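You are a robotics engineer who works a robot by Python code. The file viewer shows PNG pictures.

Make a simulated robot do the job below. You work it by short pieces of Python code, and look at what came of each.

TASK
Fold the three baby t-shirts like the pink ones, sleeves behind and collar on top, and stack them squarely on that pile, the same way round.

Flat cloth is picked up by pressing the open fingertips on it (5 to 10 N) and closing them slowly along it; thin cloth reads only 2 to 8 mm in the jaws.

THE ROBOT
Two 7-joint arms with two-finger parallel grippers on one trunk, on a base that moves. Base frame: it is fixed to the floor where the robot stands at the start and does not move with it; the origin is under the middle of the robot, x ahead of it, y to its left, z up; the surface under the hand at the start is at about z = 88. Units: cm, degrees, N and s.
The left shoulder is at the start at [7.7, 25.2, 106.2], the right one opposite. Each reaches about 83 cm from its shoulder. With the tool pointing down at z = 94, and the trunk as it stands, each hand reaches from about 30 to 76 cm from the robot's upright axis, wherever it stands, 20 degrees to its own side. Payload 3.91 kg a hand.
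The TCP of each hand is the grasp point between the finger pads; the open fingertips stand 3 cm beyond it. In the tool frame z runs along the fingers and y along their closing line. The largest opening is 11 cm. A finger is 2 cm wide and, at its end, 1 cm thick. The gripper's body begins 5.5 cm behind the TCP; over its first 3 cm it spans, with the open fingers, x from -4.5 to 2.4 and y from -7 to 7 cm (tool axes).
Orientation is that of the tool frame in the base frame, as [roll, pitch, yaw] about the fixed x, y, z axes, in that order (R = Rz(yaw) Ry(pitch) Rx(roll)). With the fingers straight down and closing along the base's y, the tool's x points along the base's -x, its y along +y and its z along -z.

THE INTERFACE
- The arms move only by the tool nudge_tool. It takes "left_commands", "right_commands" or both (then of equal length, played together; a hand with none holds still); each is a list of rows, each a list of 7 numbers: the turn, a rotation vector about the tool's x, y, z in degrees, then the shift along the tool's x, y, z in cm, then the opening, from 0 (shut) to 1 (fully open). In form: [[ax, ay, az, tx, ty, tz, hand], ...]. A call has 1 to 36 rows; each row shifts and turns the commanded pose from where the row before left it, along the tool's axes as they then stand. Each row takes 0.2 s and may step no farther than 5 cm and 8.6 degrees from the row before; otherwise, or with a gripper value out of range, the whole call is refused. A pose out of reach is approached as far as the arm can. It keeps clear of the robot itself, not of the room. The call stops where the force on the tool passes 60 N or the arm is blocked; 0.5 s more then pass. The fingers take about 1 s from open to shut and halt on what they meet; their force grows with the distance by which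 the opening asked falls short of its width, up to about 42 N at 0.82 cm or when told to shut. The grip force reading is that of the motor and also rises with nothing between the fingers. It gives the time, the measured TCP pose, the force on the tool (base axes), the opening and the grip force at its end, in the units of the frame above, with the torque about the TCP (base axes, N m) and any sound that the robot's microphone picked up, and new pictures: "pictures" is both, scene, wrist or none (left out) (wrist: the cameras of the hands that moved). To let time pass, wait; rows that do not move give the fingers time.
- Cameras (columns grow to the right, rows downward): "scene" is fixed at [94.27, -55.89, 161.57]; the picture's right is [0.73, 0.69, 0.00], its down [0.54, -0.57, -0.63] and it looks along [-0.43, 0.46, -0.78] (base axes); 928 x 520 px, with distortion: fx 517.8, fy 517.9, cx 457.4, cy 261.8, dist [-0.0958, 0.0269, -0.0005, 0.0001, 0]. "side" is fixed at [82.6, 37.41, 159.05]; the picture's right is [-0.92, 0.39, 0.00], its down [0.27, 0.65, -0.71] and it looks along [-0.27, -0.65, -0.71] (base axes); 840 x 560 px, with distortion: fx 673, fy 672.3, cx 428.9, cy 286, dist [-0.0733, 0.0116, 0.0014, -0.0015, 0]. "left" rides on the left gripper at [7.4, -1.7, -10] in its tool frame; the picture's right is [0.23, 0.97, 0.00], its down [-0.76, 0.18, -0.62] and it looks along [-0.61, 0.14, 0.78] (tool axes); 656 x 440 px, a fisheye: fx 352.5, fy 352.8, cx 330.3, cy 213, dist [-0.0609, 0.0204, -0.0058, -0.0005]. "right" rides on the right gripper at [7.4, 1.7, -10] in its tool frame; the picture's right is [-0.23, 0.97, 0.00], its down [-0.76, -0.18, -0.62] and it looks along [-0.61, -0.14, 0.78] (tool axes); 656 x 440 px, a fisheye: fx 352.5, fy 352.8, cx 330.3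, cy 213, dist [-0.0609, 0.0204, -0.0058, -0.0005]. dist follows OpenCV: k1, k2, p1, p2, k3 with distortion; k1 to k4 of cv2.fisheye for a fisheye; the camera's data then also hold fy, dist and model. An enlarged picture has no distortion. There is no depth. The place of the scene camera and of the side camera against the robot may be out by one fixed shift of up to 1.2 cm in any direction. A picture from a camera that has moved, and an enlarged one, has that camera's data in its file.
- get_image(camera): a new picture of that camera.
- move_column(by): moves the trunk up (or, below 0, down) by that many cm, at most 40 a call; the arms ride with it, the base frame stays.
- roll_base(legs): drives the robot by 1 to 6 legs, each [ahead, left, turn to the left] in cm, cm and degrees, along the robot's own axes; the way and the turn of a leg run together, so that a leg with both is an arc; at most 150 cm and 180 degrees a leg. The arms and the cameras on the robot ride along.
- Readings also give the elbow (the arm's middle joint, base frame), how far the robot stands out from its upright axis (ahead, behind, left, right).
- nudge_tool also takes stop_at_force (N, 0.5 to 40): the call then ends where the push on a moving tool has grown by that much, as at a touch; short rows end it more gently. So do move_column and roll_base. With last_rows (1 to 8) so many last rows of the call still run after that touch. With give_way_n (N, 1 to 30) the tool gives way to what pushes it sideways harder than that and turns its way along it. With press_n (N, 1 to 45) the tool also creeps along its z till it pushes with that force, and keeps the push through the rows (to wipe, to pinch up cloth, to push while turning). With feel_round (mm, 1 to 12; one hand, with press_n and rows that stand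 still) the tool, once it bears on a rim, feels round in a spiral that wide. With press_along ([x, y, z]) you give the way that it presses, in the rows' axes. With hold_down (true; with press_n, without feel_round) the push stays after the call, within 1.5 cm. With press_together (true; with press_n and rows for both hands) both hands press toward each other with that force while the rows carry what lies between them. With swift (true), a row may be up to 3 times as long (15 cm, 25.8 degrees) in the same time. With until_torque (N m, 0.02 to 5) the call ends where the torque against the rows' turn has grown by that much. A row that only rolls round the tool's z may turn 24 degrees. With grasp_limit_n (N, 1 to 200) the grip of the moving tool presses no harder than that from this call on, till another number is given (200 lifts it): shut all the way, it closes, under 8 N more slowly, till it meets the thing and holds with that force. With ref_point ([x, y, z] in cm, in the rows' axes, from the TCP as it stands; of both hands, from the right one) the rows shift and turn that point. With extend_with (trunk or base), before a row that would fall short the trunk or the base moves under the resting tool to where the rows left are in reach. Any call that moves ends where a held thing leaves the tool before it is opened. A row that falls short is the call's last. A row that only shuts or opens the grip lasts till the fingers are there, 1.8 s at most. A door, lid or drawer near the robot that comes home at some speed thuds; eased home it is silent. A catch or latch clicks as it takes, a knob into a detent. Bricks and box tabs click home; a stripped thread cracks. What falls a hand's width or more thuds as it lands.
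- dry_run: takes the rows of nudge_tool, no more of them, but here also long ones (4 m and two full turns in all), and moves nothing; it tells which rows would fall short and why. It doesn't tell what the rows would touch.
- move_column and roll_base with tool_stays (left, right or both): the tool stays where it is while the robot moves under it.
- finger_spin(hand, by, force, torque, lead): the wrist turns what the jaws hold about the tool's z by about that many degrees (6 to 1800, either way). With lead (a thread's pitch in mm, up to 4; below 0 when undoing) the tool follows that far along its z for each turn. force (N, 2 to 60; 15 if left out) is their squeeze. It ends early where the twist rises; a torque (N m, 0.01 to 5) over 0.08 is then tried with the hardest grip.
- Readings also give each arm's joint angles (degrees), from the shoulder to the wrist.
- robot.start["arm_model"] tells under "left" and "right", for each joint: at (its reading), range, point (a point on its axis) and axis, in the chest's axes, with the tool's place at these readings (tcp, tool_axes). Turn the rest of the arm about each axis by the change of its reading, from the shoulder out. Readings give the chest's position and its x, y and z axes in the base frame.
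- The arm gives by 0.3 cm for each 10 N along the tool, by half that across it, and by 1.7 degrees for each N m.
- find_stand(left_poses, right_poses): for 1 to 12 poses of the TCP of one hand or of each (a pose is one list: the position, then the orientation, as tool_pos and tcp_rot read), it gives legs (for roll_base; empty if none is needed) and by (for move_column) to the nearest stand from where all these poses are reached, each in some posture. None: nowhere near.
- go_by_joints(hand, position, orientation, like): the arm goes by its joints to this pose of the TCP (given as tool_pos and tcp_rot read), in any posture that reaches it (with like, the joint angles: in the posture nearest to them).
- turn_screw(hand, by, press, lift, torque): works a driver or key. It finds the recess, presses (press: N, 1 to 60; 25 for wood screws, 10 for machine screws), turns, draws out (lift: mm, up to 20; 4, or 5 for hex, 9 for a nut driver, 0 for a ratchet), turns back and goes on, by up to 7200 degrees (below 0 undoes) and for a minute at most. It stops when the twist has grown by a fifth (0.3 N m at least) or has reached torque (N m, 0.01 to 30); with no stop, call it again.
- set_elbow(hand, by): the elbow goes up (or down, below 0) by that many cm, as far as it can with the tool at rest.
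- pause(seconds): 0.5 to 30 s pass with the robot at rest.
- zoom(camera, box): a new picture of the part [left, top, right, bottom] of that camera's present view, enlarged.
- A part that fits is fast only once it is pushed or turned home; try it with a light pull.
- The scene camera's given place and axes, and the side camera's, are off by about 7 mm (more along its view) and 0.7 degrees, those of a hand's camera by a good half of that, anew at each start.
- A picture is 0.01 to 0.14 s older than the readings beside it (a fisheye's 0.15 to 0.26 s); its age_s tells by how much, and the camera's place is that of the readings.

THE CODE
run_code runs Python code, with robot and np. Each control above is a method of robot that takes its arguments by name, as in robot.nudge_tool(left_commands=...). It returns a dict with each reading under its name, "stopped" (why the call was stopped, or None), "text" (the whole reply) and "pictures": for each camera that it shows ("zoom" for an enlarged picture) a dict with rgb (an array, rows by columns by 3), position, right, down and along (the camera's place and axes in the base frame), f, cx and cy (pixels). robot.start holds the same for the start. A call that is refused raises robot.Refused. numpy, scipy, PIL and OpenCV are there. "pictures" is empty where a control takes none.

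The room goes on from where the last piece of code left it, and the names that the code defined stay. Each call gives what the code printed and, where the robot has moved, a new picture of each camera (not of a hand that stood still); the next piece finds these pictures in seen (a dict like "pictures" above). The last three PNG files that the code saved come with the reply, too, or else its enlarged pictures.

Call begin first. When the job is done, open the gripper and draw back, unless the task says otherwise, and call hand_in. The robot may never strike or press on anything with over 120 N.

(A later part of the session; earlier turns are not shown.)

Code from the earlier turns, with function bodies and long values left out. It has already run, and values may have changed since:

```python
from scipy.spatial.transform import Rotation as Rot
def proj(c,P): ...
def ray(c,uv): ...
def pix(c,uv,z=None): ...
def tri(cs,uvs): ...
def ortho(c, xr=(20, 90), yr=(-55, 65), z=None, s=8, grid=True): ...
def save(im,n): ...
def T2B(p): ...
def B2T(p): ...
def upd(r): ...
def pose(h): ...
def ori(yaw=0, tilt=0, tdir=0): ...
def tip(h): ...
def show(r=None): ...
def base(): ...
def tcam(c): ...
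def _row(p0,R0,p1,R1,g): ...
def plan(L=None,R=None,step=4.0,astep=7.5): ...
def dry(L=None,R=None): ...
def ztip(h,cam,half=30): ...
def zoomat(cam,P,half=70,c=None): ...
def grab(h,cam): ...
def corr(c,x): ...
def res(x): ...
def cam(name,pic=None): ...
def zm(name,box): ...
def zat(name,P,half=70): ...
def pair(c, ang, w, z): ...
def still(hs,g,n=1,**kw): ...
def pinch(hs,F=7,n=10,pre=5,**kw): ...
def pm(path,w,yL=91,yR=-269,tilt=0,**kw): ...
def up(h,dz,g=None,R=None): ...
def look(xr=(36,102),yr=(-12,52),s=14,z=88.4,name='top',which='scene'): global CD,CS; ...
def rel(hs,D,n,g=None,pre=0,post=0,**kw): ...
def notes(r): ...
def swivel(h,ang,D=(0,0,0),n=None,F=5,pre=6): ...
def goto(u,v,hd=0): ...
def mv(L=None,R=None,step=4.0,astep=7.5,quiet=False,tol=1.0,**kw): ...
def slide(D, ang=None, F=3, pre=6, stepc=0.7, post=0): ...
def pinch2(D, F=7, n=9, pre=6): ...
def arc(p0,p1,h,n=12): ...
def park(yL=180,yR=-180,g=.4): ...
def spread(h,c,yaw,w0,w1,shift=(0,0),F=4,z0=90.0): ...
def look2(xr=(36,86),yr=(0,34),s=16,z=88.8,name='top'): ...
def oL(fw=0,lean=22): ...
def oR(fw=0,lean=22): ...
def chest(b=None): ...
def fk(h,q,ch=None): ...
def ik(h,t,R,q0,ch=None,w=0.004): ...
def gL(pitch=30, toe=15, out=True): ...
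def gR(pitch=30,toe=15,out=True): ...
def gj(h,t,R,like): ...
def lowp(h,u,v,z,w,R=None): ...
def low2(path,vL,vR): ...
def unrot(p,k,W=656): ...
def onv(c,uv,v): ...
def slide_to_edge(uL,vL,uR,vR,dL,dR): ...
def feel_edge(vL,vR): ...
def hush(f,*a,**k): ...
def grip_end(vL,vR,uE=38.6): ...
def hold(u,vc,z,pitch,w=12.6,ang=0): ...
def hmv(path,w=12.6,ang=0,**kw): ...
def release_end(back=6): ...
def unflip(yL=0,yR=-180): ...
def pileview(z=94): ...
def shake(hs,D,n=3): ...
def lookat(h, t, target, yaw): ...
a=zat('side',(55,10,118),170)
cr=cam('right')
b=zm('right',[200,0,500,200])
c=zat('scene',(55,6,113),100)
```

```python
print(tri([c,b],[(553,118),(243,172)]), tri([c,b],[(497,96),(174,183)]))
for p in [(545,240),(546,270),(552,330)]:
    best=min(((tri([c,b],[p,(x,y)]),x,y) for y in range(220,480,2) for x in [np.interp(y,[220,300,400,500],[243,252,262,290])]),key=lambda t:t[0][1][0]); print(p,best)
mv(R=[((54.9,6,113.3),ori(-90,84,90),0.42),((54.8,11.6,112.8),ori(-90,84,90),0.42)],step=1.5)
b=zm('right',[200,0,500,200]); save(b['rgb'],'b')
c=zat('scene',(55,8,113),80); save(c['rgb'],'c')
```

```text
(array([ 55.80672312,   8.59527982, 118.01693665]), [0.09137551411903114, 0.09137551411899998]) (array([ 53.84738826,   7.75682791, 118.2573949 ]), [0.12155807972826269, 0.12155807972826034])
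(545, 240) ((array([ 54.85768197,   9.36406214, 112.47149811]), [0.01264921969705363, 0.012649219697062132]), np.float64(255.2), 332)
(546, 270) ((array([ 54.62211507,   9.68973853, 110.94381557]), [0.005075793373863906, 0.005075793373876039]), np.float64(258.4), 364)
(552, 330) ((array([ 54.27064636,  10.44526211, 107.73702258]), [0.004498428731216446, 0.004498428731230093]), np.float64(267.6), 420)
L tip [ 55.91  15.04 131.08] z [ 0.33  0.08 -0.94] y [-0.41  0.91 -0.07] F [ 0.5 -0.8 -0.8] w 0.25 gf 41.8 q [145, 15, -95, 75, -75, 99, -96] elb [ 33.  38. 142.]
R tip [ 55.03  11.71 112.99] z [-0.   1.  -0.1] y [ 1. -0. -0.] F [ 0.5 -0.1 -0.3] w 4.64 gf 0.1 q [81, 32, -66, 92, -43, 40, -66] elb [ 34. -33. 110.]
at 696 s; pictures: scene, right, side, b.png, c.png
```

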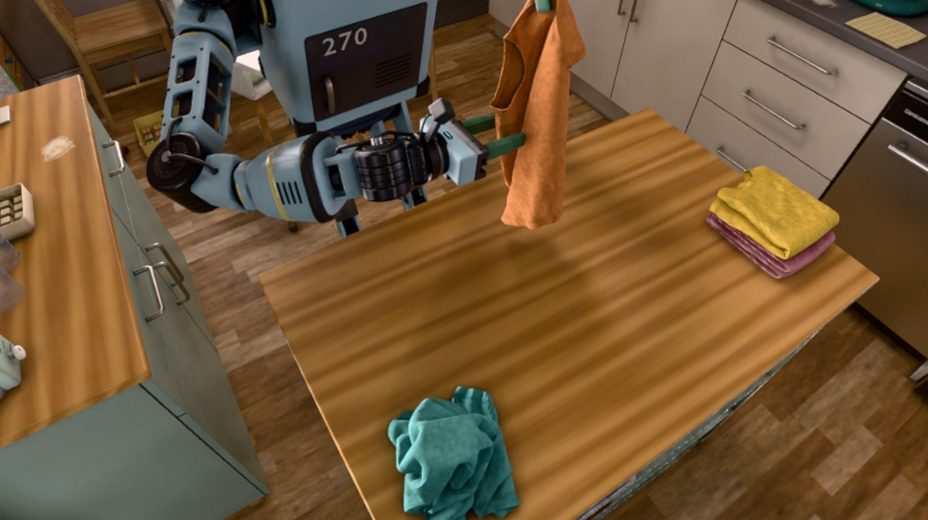

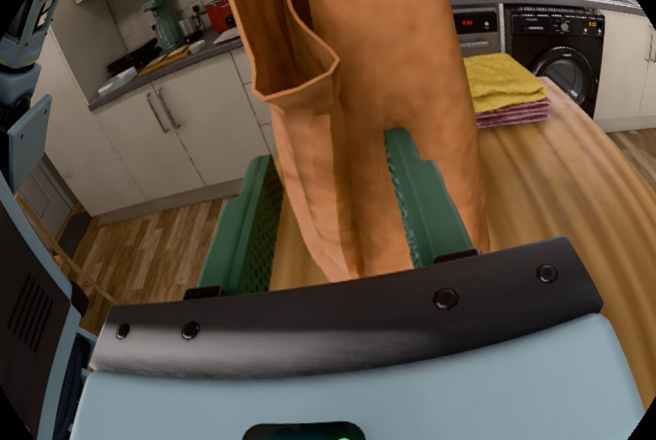

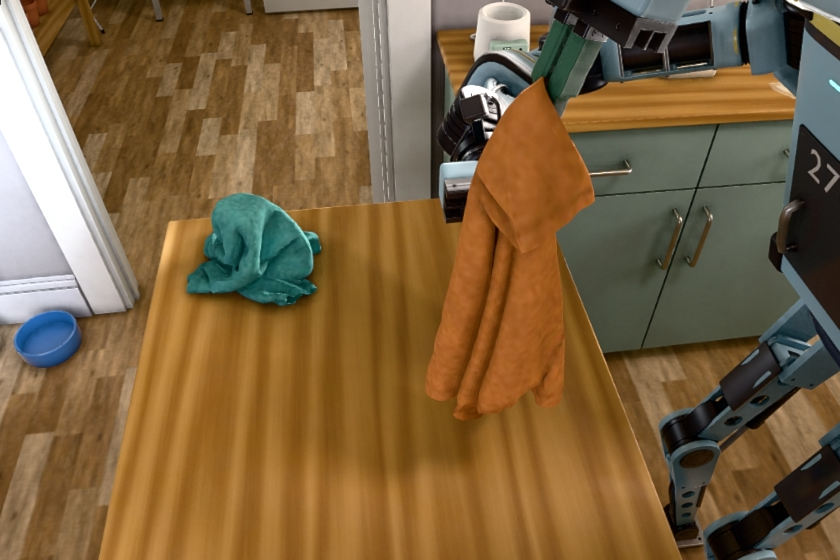

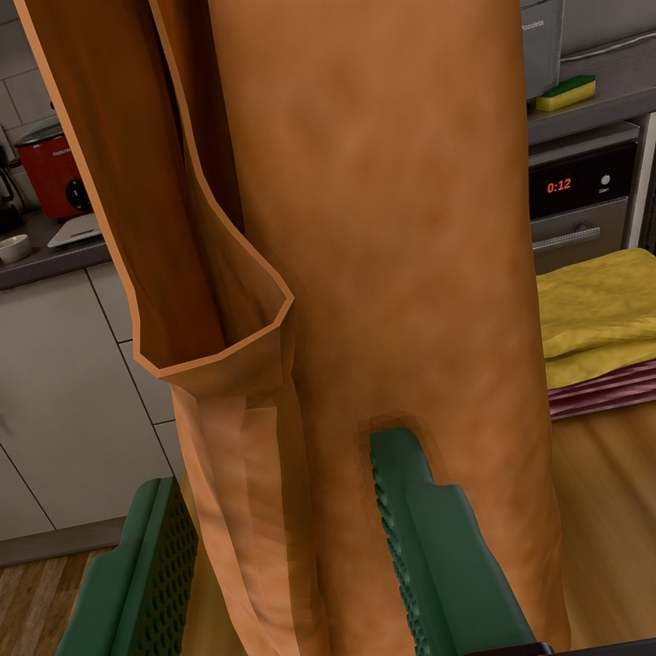

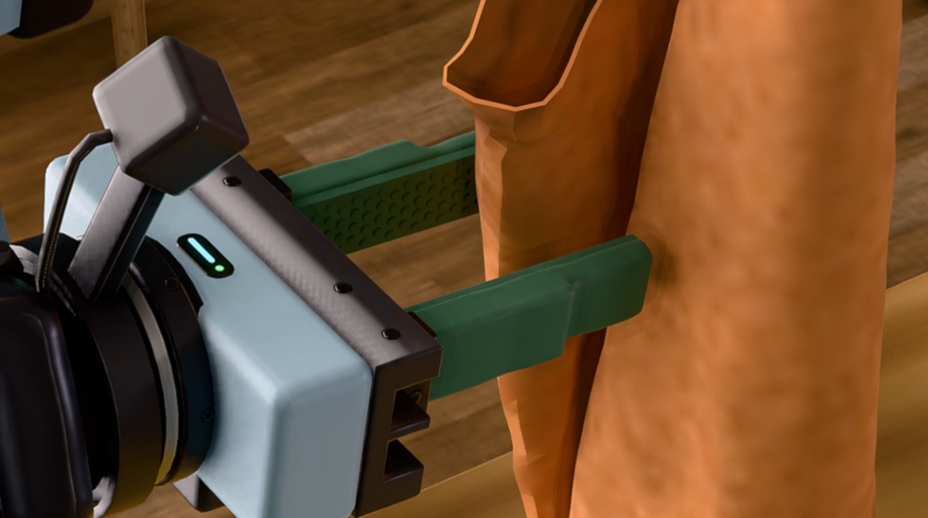

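```python
rel('R',(0,-0.3,0),2)
still('R',0.,8); r=still('R',0.,4); show(r)
mv(R=[((55,7,115),ori(-90,80,90))],step=1.5)
b=zm('right',[200,0,500,200]); save(b['rgb'],'b')
c=zat('scene',(55,8,113),100); save(c['rgb'],'c')
```

```text
L tip [ 55.89  14.99 131.1 ] z [ 0.33  0.08 -0.94] y [-0.41  0.91 -0.07] F [-0.1  0.4 -0.8] w 0.25 gf 42.1 q [145, 15, -95, 75, -75, 99, -96] elb [ 33.  38. 142.]
R tip [ 54.9   11.43 112.84] z [ 0.   1.  -0.1] y [ 1. -0. -0.] F [0.7 0.3 0. ] w 4.64 gf 0.1 q [81, 33, -66, 92, -43, 40, -66] elb [ 35. -33. 111.]
L tip [ 55.9  15.  131.1] z [ 0.33  0.08 -0.94] y [-0.41  0.91 -0.07] F [-0.3 -0.3 -0.6] w 0.25 gf 42.3 q [145, 15, -95, 75, -75, 99, -96] elb [ 33.  38. 142.]
R tip [ 54.95  11.43 112.82] z [ 0.   1.  -0.1] y [ 1. -0. -0.] F [-0.2 -0.6  0.2] w 0.23 gf 42.2 q [81, 33, -66, 92, -43, 40, -66] elb [ 35. -33. 111.]
L tip [ 55.9   15.   131.09] z [ 0.33  0.08 -0.94] y [-0.41  0.91 -0.07] F [ 0.   0.2 -0.9] w 0.25 gf 41.2 q [145, 15, -95, 75, -75, 99, -96] elb [ 33.  38. 142.]
R tip [ 54.99   6.95 115.06] z [-0.    0.98 -0.18] y [1. 0. 0.] F [ 0.7 -0.1 -0.1] w 0.23 gf 41.6 q [86, 39, -66, 94, -44, 45, -62] elb [ 34. -36. 113.]
at 709 s; pictures: scene, right, side, b.png, c.png
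```

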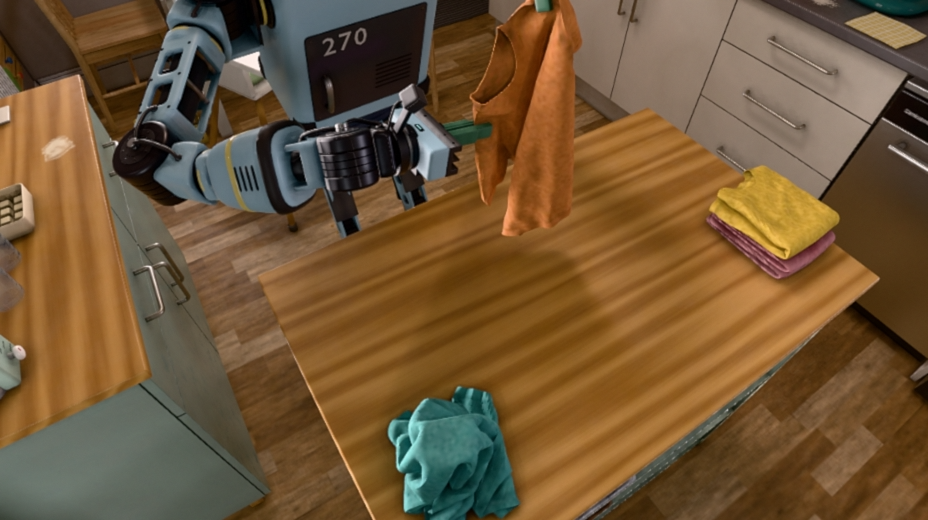

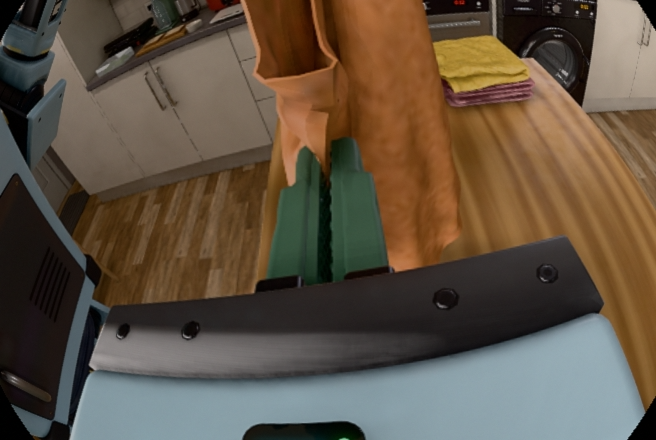

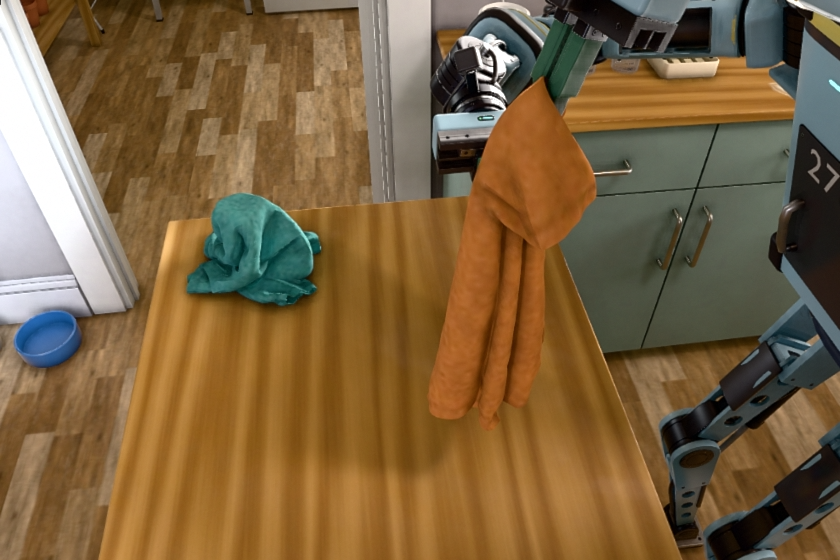

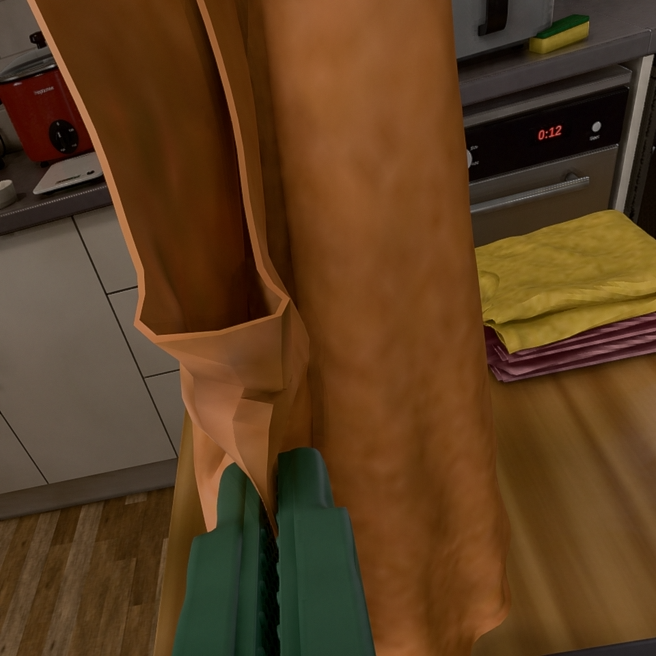

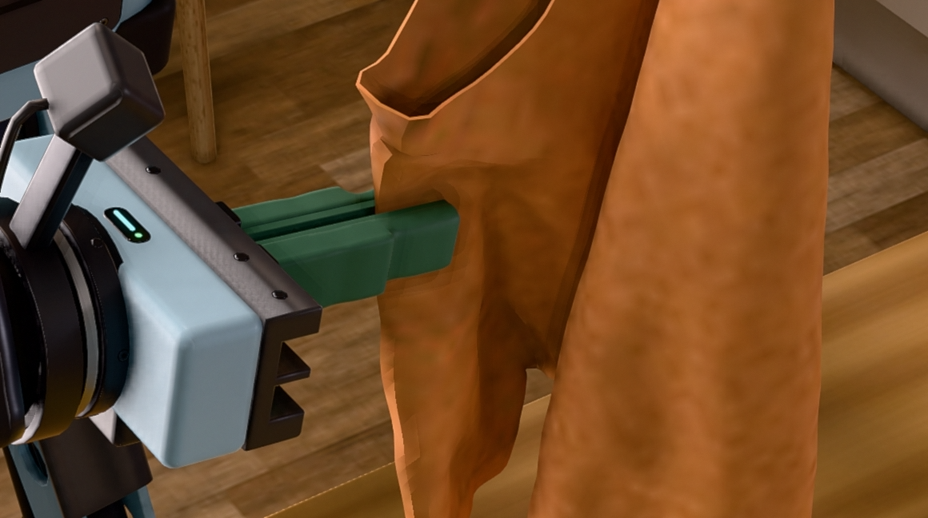

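```python
WL=[((55,18,130.5),ori(50,18,-20)),((54,21,130),ori(75,18,-70)),((52,24,130),ori(90,18,-90))]
WR=[((55,5.5,119),ori(-90,62,90)),((54,4,125),ori(-90,40,90)),((52,4.5,130),ori(-90,18,90))]
dry(WL,WR)
mv(WL,WR,step=2,astep=5)
robot.pause(seconds=1)
c=zat('scene',(52,14,112),150); save(c['rgb'],'c')
```

```text
every row is in reach
L tip [ 51.91  23.93 129.95] z [-0.   -0.31 -0.95] y [-1. -0.  0.] F [ 0.  -1.2 -1. ] w 0.25 gf 42.1 q [140, 35, -93, 78, -52, 98, -40] elb [ 31.  49. 138.]
R tip [ 51.98   4.37 130.06] z [-0.    0.31 -0.95] y [ 1. -0. -0.] F [ 0.7  0.7 -0.6] w 0.23 gf 42.2 q [136, 18, -85, 72, -57, 96, -28] elb [ 35. -25. 139.]
at 715 s; pictures: scene, right, left, side, c.png
```

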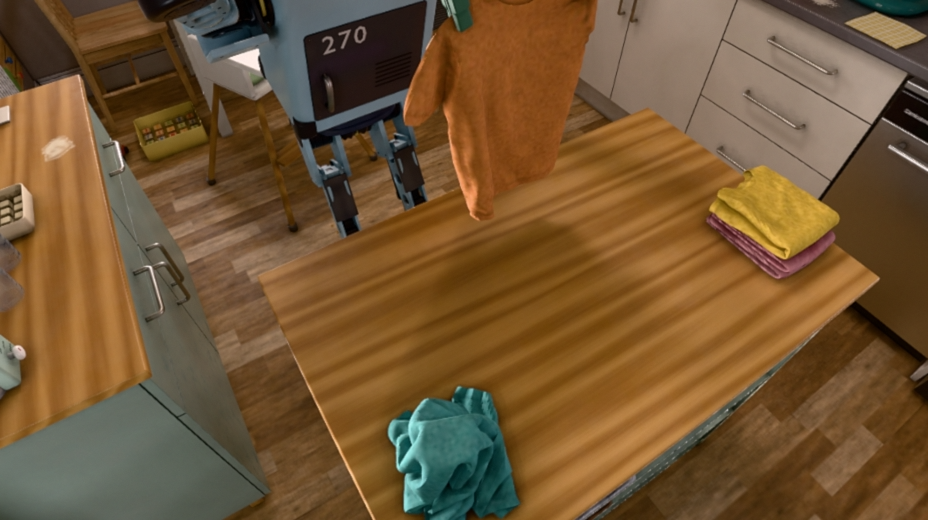

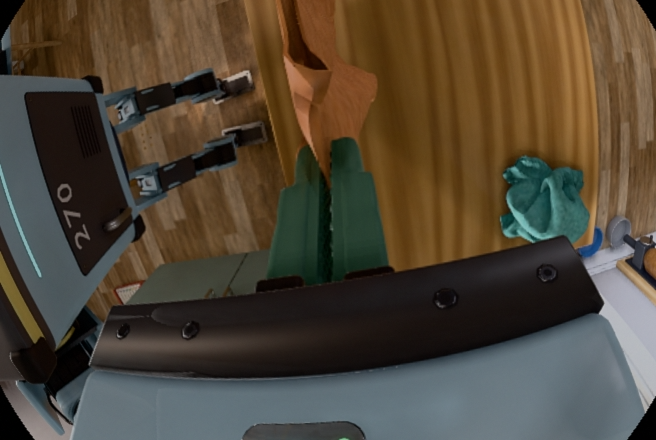

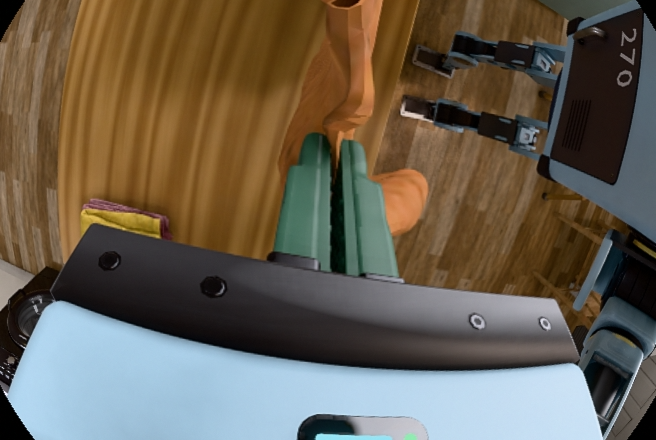

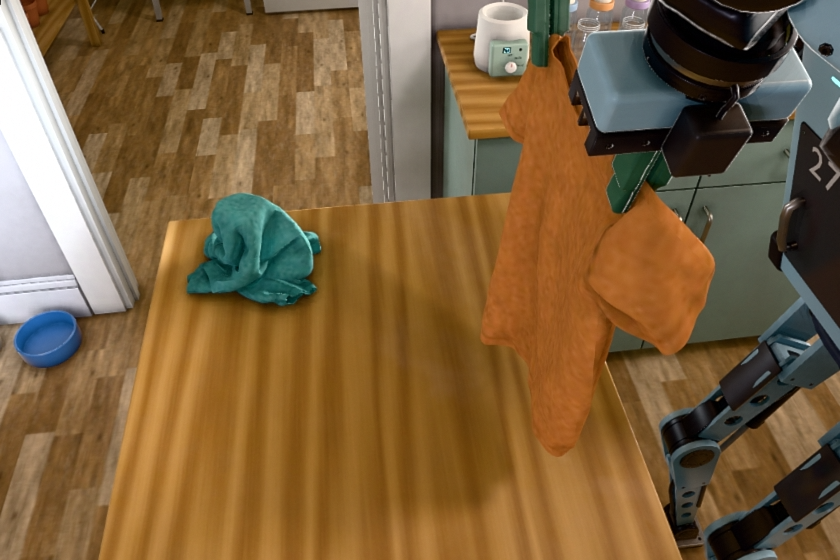

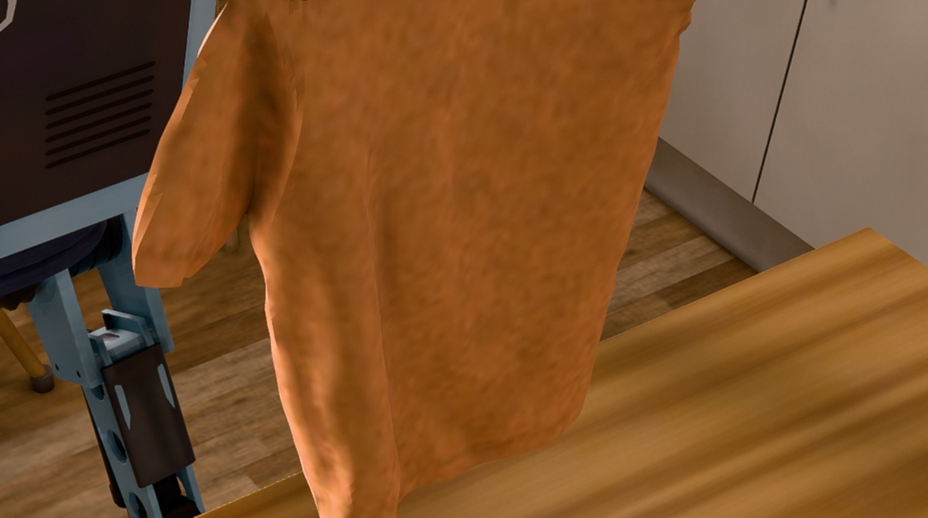

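```python
def pw(path,w,toe=15,**kw):
    WL=[];WR=[]
    for p in path:
        u,v,z=p[:3]; fw=p[3] if len(p)>3 else 0
        Rf=Rot.from_euler('y',-fw,degrees=True).as_matrix()   # fw>0: fingers lean toward +u
        WL.append(((u,v+w/2,z),Rf@ori(90,toe,-90))); WR.append(((u,v-w/2,z),Rf@ori(-90,toe,90)))
    if kw.pop('test',0): return dry(WL,WR)
    return mv(WL,WR,**kw)
pw([(51,14.2,130)],21,18,step=1)
print(goto(-1,14)); show()
print(goto(-1,20)); show()
pw([(38,20.3,128),(34,20.3,125),(34,20.3,110)],21,15,test=1)
```

```text
L tip [ 51.1   24.52 130.03] z [ 0.   -0.31 -0.95] y [-1.   -0.01 -0.  ] F [ 0.3 -2.5  0.2] w 0.25 gf 42.1 q [140, 37, -93, 81, -52, 98, -39] elb [ 30.  51. 138.]
R tip [ 50.97   3.88 130.03] z [-0.    0.31 -0.95] y [ 1.    0.01 -0.  ] F [-0.2  2.7  0.1] w 0.23 gf 41.4 q [136, 20, -85, 75, -57, 95, -27] elb [ 35. -26. 139.]
base(T) [-0.9 13.9] head 0.5 chest [  0.4  14.1 122.9] [0.933, -0.2361, -0.2715] trunk [-47.7, 3.7] out [52.9, 28.0, 50.0, 40.8]
[-0.9442367  13.87555105  0.5       ]
L tip [ 46.38  31.44 130.07] z [ 0.   -0.31 -0.95] y [-1.   -0.01 -0.  ] F [-0.3 -3.2 -0.5] w 0.25 gf 42.0 q [140, 37, -93, 81, -52, 98, -39] elb [ 25.  57. 138.]
R tip [ 46.27  10.67 130.01] z [-0.    0.31 -0.95] y [1.   0.01 0.  ] F [ 0.5  3.7 -0.4] w 0.23 gf 41.9 q [136, 20, -85, 75, -57, 95, -27] elb [ 31. -20. 139.]
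base(T) [-0.6 20.4] head 0.4 chest [  0.4  20.2 122.8] [0.9329, -0.2361, -0.272] trunk [-47.7, 3.7] out [52.9, 28.0, 49.9, 40.7]
[-0.64993453 20.36597371  0.4       ]
L tip [ 46.34  37.49 129.96] z [ 0.   -0.31 -0.95] y [-1.   -0.01 -0.  ] F [-0.2 -2.1  0. ] w 0.25 gf 41.8 q [140, 37, -93, 81, -52, 98, -39] elb [ 25.  63. 138.]
R tip [ 46.23  16.93 130.02] z [-0.    0.31 -0.95] y [1.   0.01 0.  ] F [ 0.6  3.4 -0.6] w 0.23 gf 42.5 q [136, 20, -85, 75, -57, 95, -27] elb [ 31. -13. 139.]
every row is in reach
at 721 s; pictures: scene, right, left, side
```

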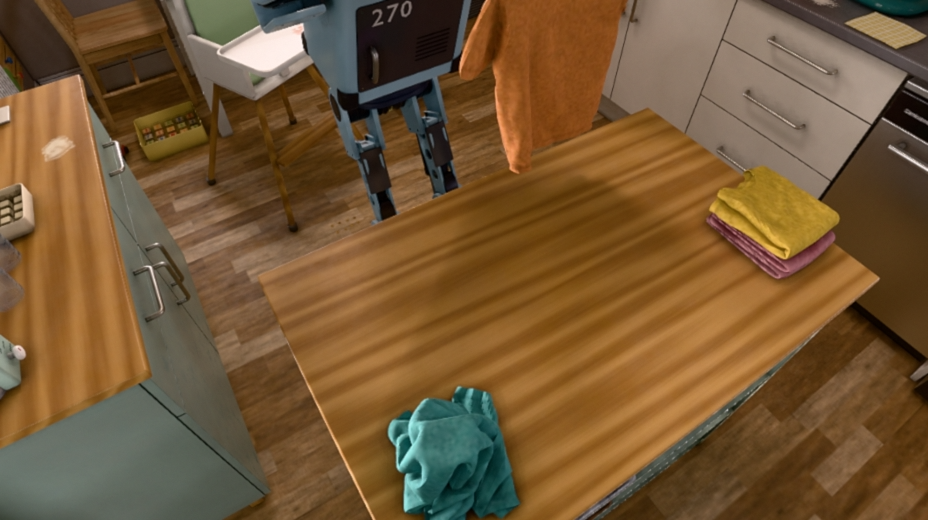

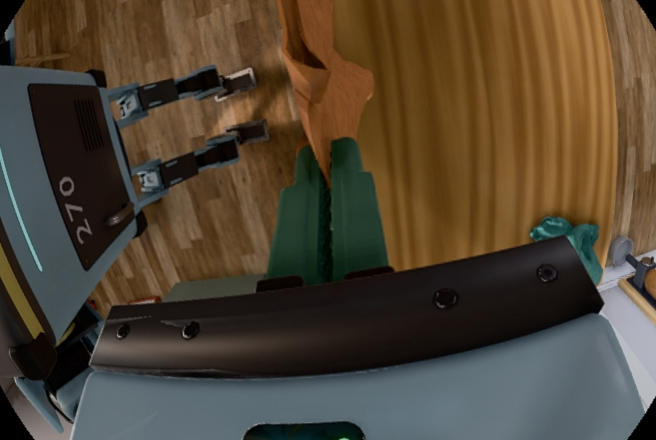

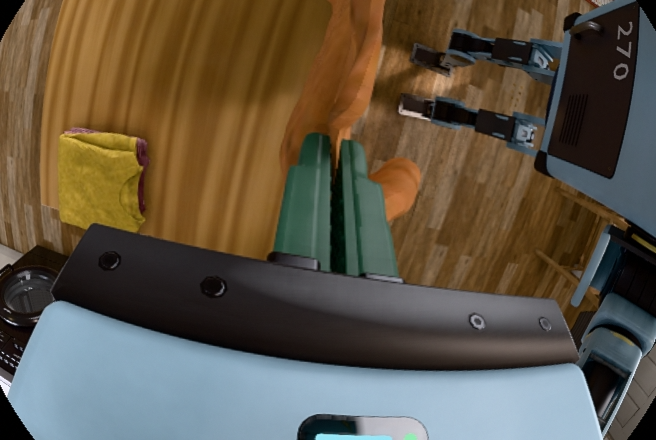

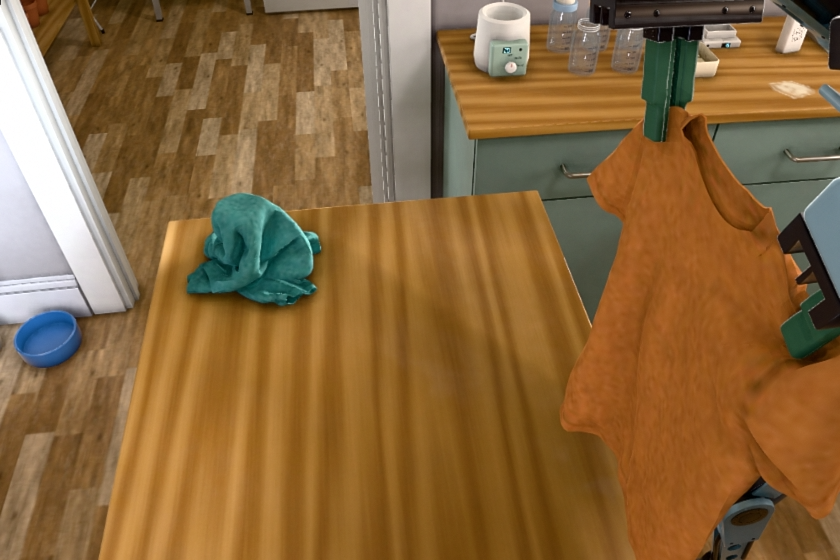

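```python
pw([(46,27,130)],20.3,18,step=1,quiet=True)
print(goto(-4,20))
pw([(36,20.3,128),(31,20.3,125),(31,20.3,110)],20.3,15,test=1)
pw([(36,20.3,128),(31,20.3,125),(31,20.3,112)],20.3,15,step=2.5)
c=zat('scene',(33,20,100),130); save(c['rgb'],'c')
```

```text
base(T) [-4.1 20.1] head 0.3 chest [ -2.9  19.8 122.9] [0.9326, -0.2359, -0.273] trunk [-47.7, 3.7] out [52.8, 28.0, 49.8, 40.9]
[-4.09687211 20.11493323  0.3       ]
every row is in reach
L tip [ 30.92  30.42 111.97] z [ 0.   -0.26 -0.97] y [-1. -0. -0.] F [ 0.9 -2.6 -0.3] w 0.25 gf 42.1 q [137, 43, -101, 126, -64, 71, -12] elb [ 22.  66. 134.]
R tip [ 30.92   9.98 112.19] z [ 0.    0.26 -0.97] y [1. 0. 0.] F [ 0.3  2.1 -0.4] w 0.23 gf 42.2 q [130, 43, -92, 125, -67, 77, -8] elb [ 24. -26. 132.]
at 730 s; pictures: scene, right, left, side, c.png
```

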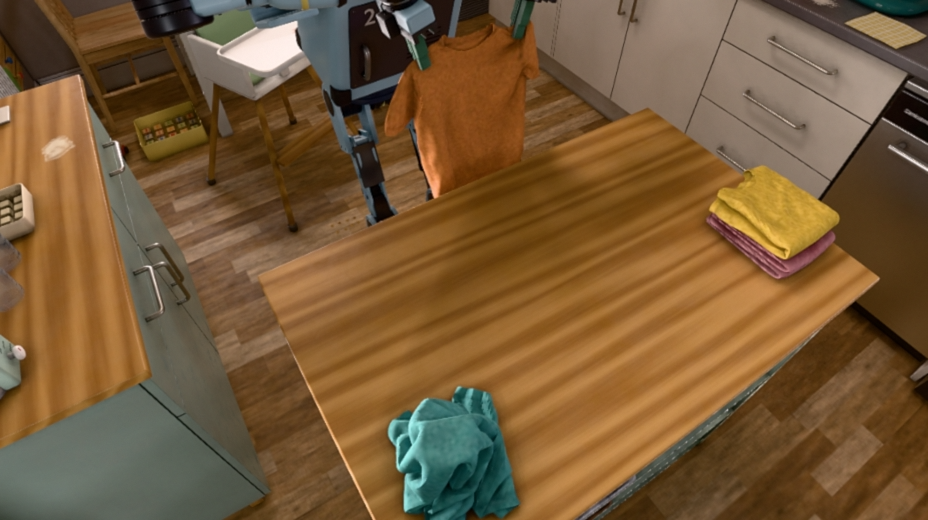

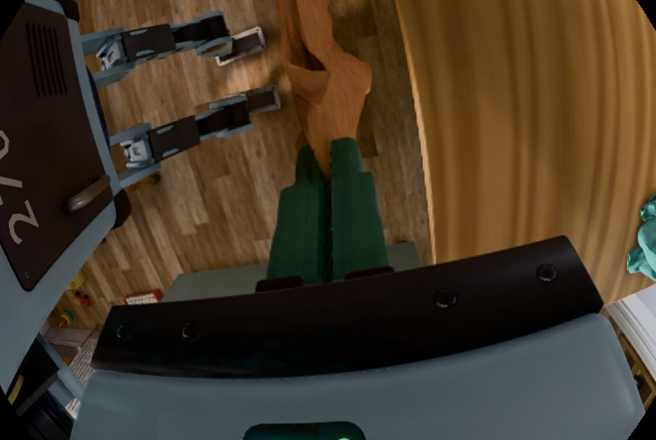

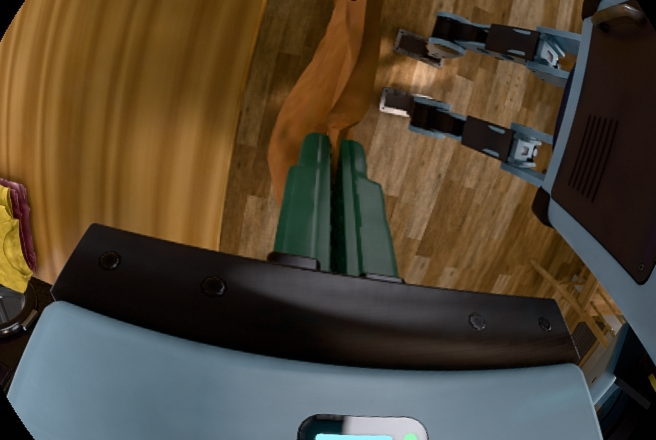

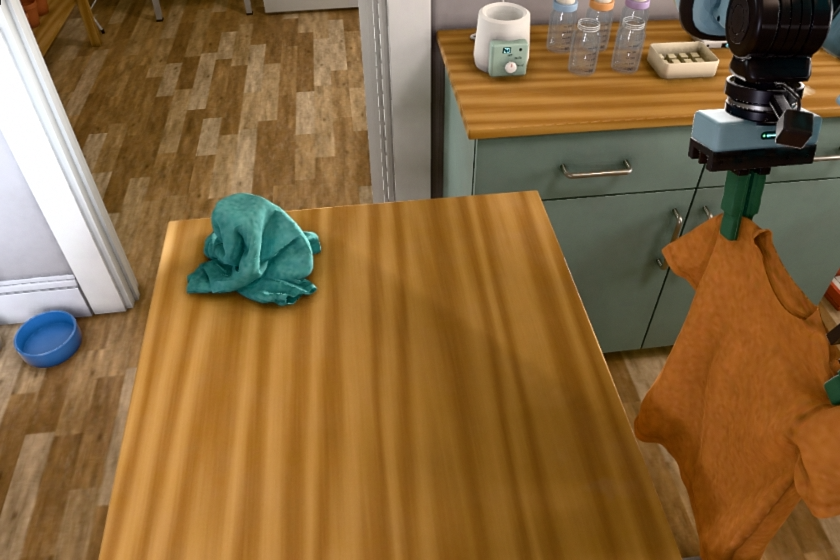

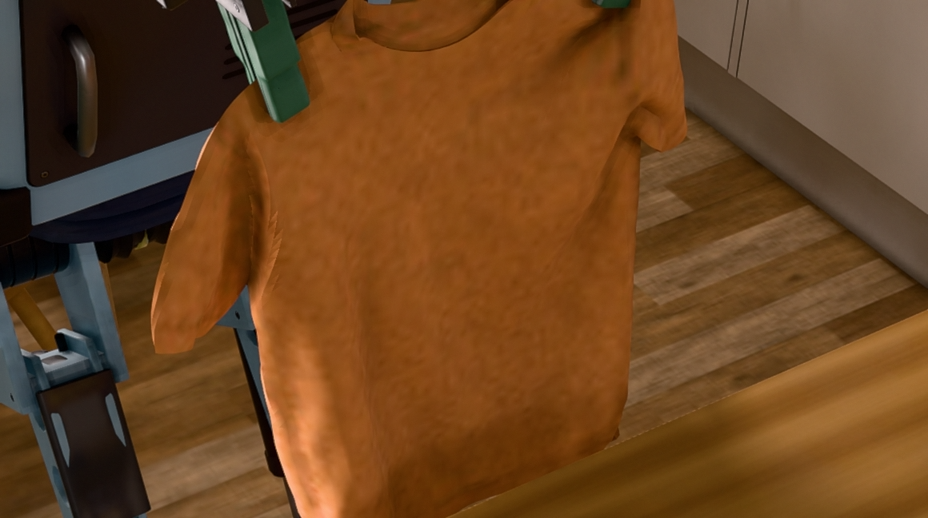

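```python
pw([(34,20.3,108),(45,20.3,103),(54,20.3,97)],20.3,13,step=2)
c=zat('scene',(45,20,92),130); save(c['rgb'],'c')
```

```text
L tip [54.1  30.35 97.07] z [-0.   -0.22 -0.98] y [-1.  0.  0.] F [-0.3 -2.3  0. ] w 0.25 gf 42.7 q [113, 22, -106, 71, -70, 70, -46] elb [ 31.  55. 124.]
R tip [53.86 10.32 96.82] z [-0.    0.23 -0.97] y [ 1.  0. -0.] F [-0.6  1.6 -0.3] w 0.23 gf 42.0 q [109, 23, -100, 72, -76, 72, -44] elb [ 31. -15. 122.]
at 735 s; pictures: scene, right, left, side, c.png
```

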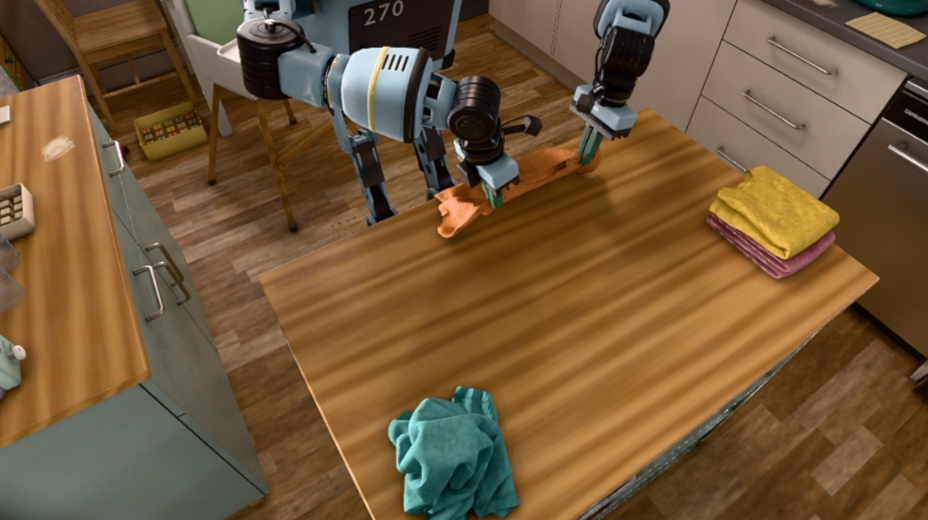

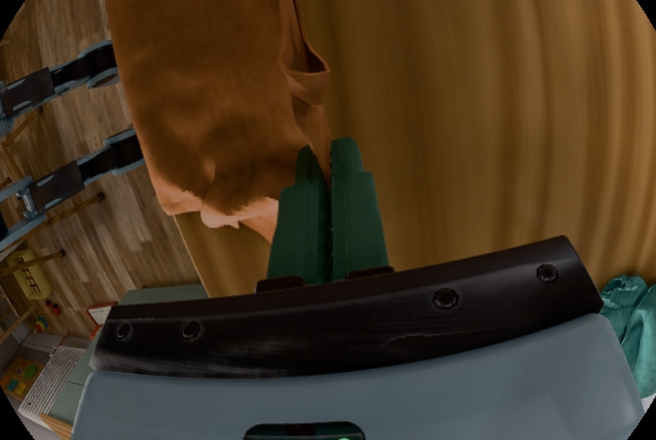

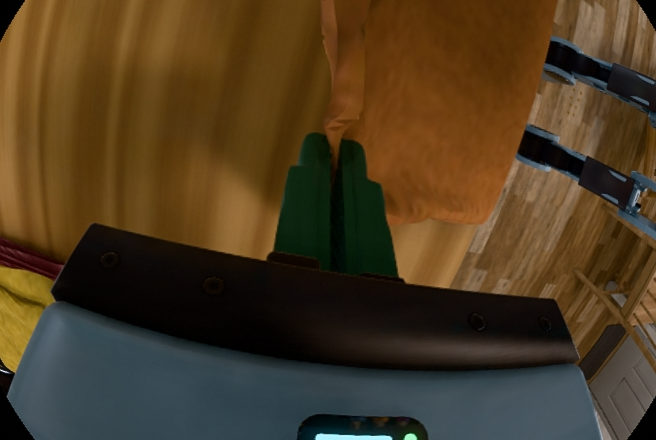

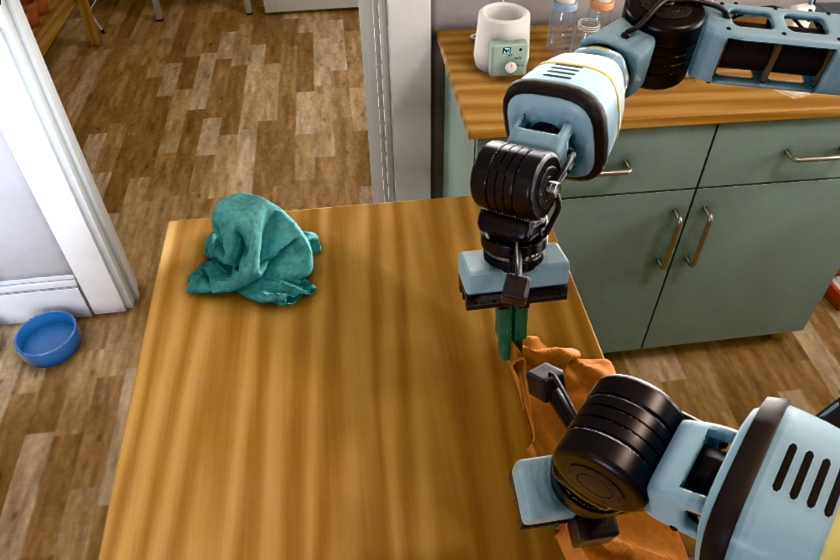

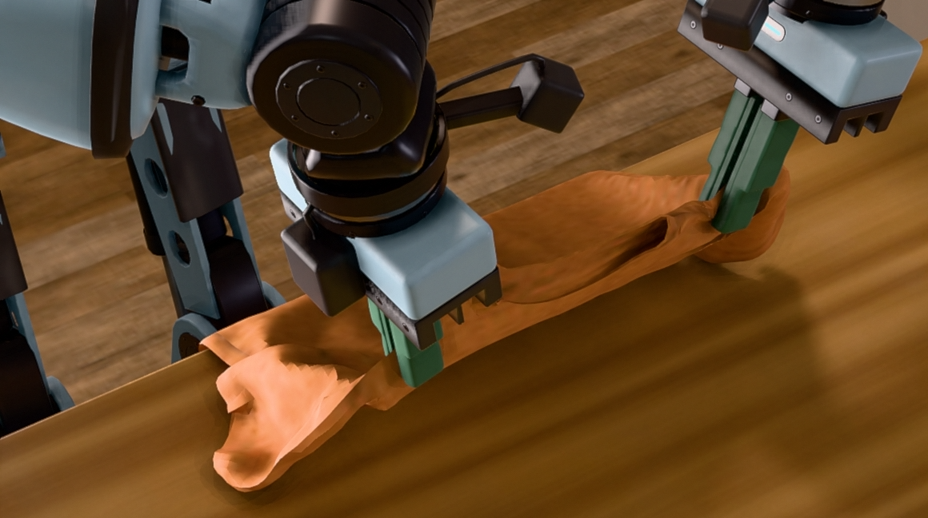

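```python
print(goto(16,20)); show()
pw([(75,20.3,93.5)],20.3,13,step=2)
c=zat('scene',(58,20,89),200); save(c['rgb'],'c')
```

```text
base(T) [16.1 20.2] head 0.2 chest [ 17.8  19.7 122.2] [0.9262, -0.2342, -0.2953] trunk [-47.0, 4.4] out [64.0, 28.0, 43.0, 42.9]
[16.10351359 20.24690964  0.2       ]
L tip [74.35 30.41 96.87] z [-0.   -0.22 -0.97] y [-1.  0.  0.] F [ 0.4 -1.4 -0.2] w 0.25 gf 42.1 q [113, 22, -106, 71, -70, 70, -46] elb [ 51.  55. 124.]
R tip [74.27 10.28 96.8 ] z [-0.    0.23 -0.97] y [ 1.  0. -0.] F [0.3 2.5 0. ] w 0.23 gf 42.2 q [109, 23, -100, 71, -76, 72, -44] elb [ 52. -16. 122.]
L tip [74.97 30.55 93.74] z [-0.   -0.22 -0.97] y [-1.  0.  0.] F [-0.2 -2.8 -0.3] w 0.25 gf 41.8 q [109, 21, -107, 67, -72, 67, -49] elb [ 51.  54. 122.]
R tip [74.83 10.21 93.66] z [ 0.    0.23 -0.97] y [1. 0. 0.] F [ 0.4  2.7 -0.3] w 0.23 gf 42.0 q [106, 21, -100, 68, -77, 70, -46] elb [ 52. -15. 120.]
at 739 s; pictures: scene, right, left, side, c.png
```

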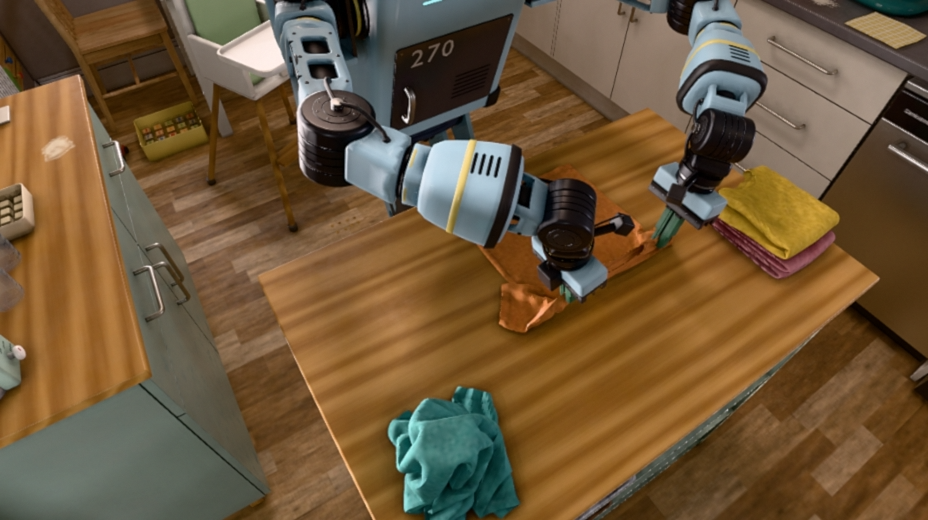

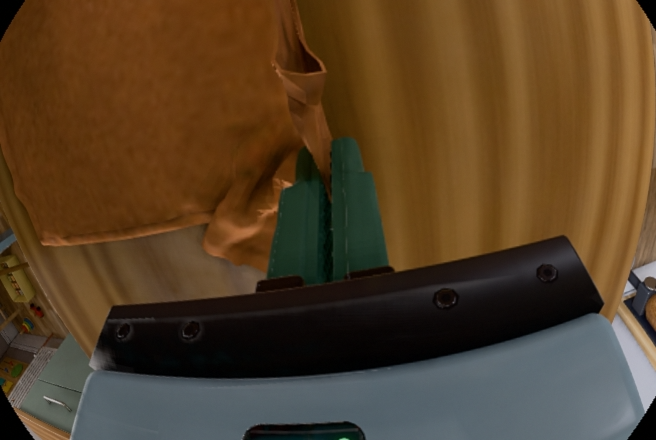

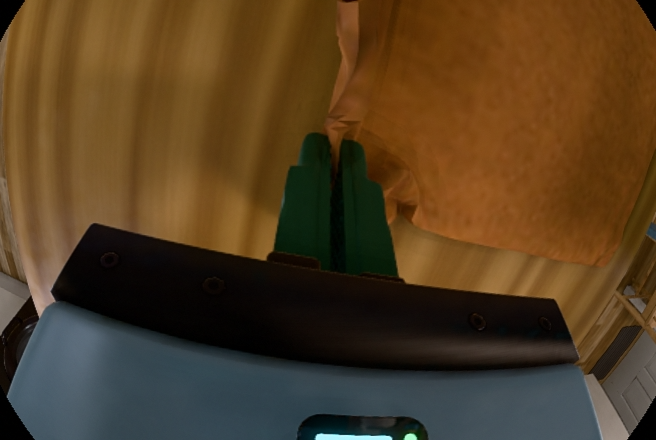

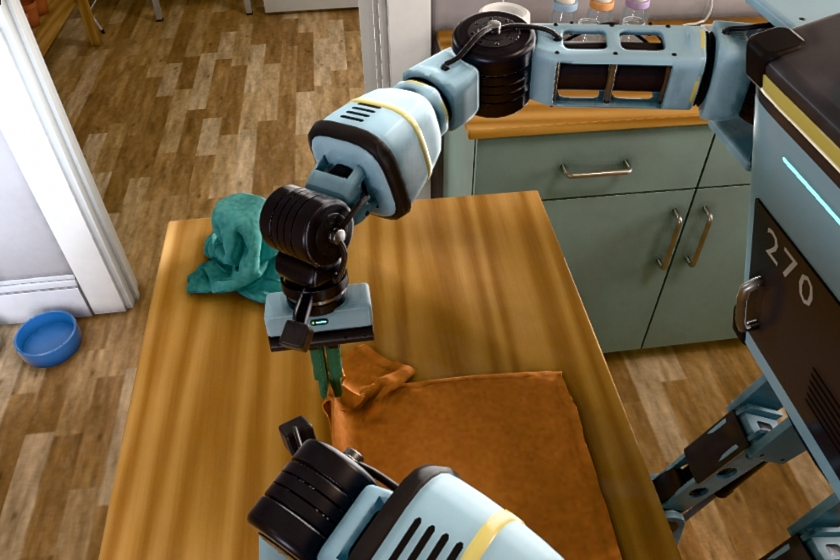

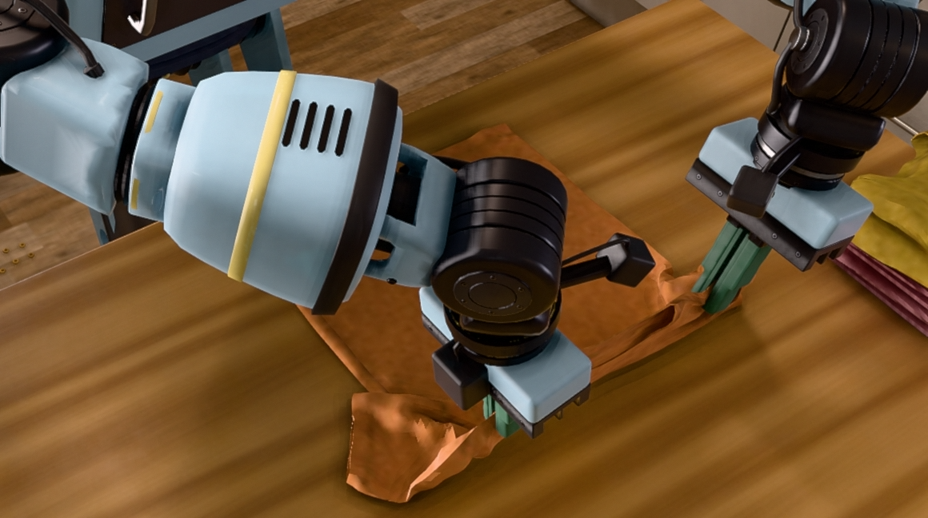

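```python
pw([(78.3,20.3,89.6)],20.0,13,step=1.2,quiet=True)
rel('LR',(1.0,0,0),5,g=0.22)
rel('LR',(2.0,0,0.6),4)
rel('LR',(0,0,8),4)
park(90,-90)
im=look()
```

```text
L tip [79.3  30.22 89.54] z [ 0.   -0.23 -0.97] y [-1. -0. -0.] F [-0.4 -0.6 -0.5] w 2.39 gf 0.2 q [102, 12, -105, 46, -70, 68, -60] elb [ 53.  49. 118.]
R tip [79.53 10.23 89.58] z [-0.    0.22 -0.98] y [ 1.   -0.01 -0.  ] F [0.1 0.5 0.6] w 2.38 gf 0.1 q [100, 11, -99, 45, -76, 71, -58] elb [ 53.  -9. 117.]
L tip [81.22 30.27 90.16] z [ 0.   -0.23 -0.97] y [-1. -0. -0.] F [-0.5 -0.5  0. ] w 2.39 gf 0.0 q [101, 6, -103, 32, -69, 72, -67] elb [ 53.  46. 118.]
R tip [81.39 10.28 90.12] z [-0.    0.22 -0.98] y [ 1.   -0.01 -0.01] F [ 0.2 -0.1 -0.7] w 2.38 gf 0.0 q [100, 5, -98, 30, -74, 74, -66] elb [ 53.  -5. 117.]
L tip [81.25 30.32 97.97] z [ 0.   -0.23 -0.97] y [-1. -0. -0.] F [ 0.3  0.1 -0.2] w 2.39 gf 0.1 q [109, 9, -102, 39, -68, 78, -63] elb [ 53.  47. 122.]
R tip [81.36 10.26 98.06] z [-0.    0.22 -0.98] y [ 1.   -0.01 -0.  ] F [-0.4 -0.9  0.2] w 2.38 gf 0.0 q [107, 8, -96, 37, -74, 80, -62] elb [ 53.  -7. 121.]
at 749 s; pictures: scene, right, left, side, top.png
```

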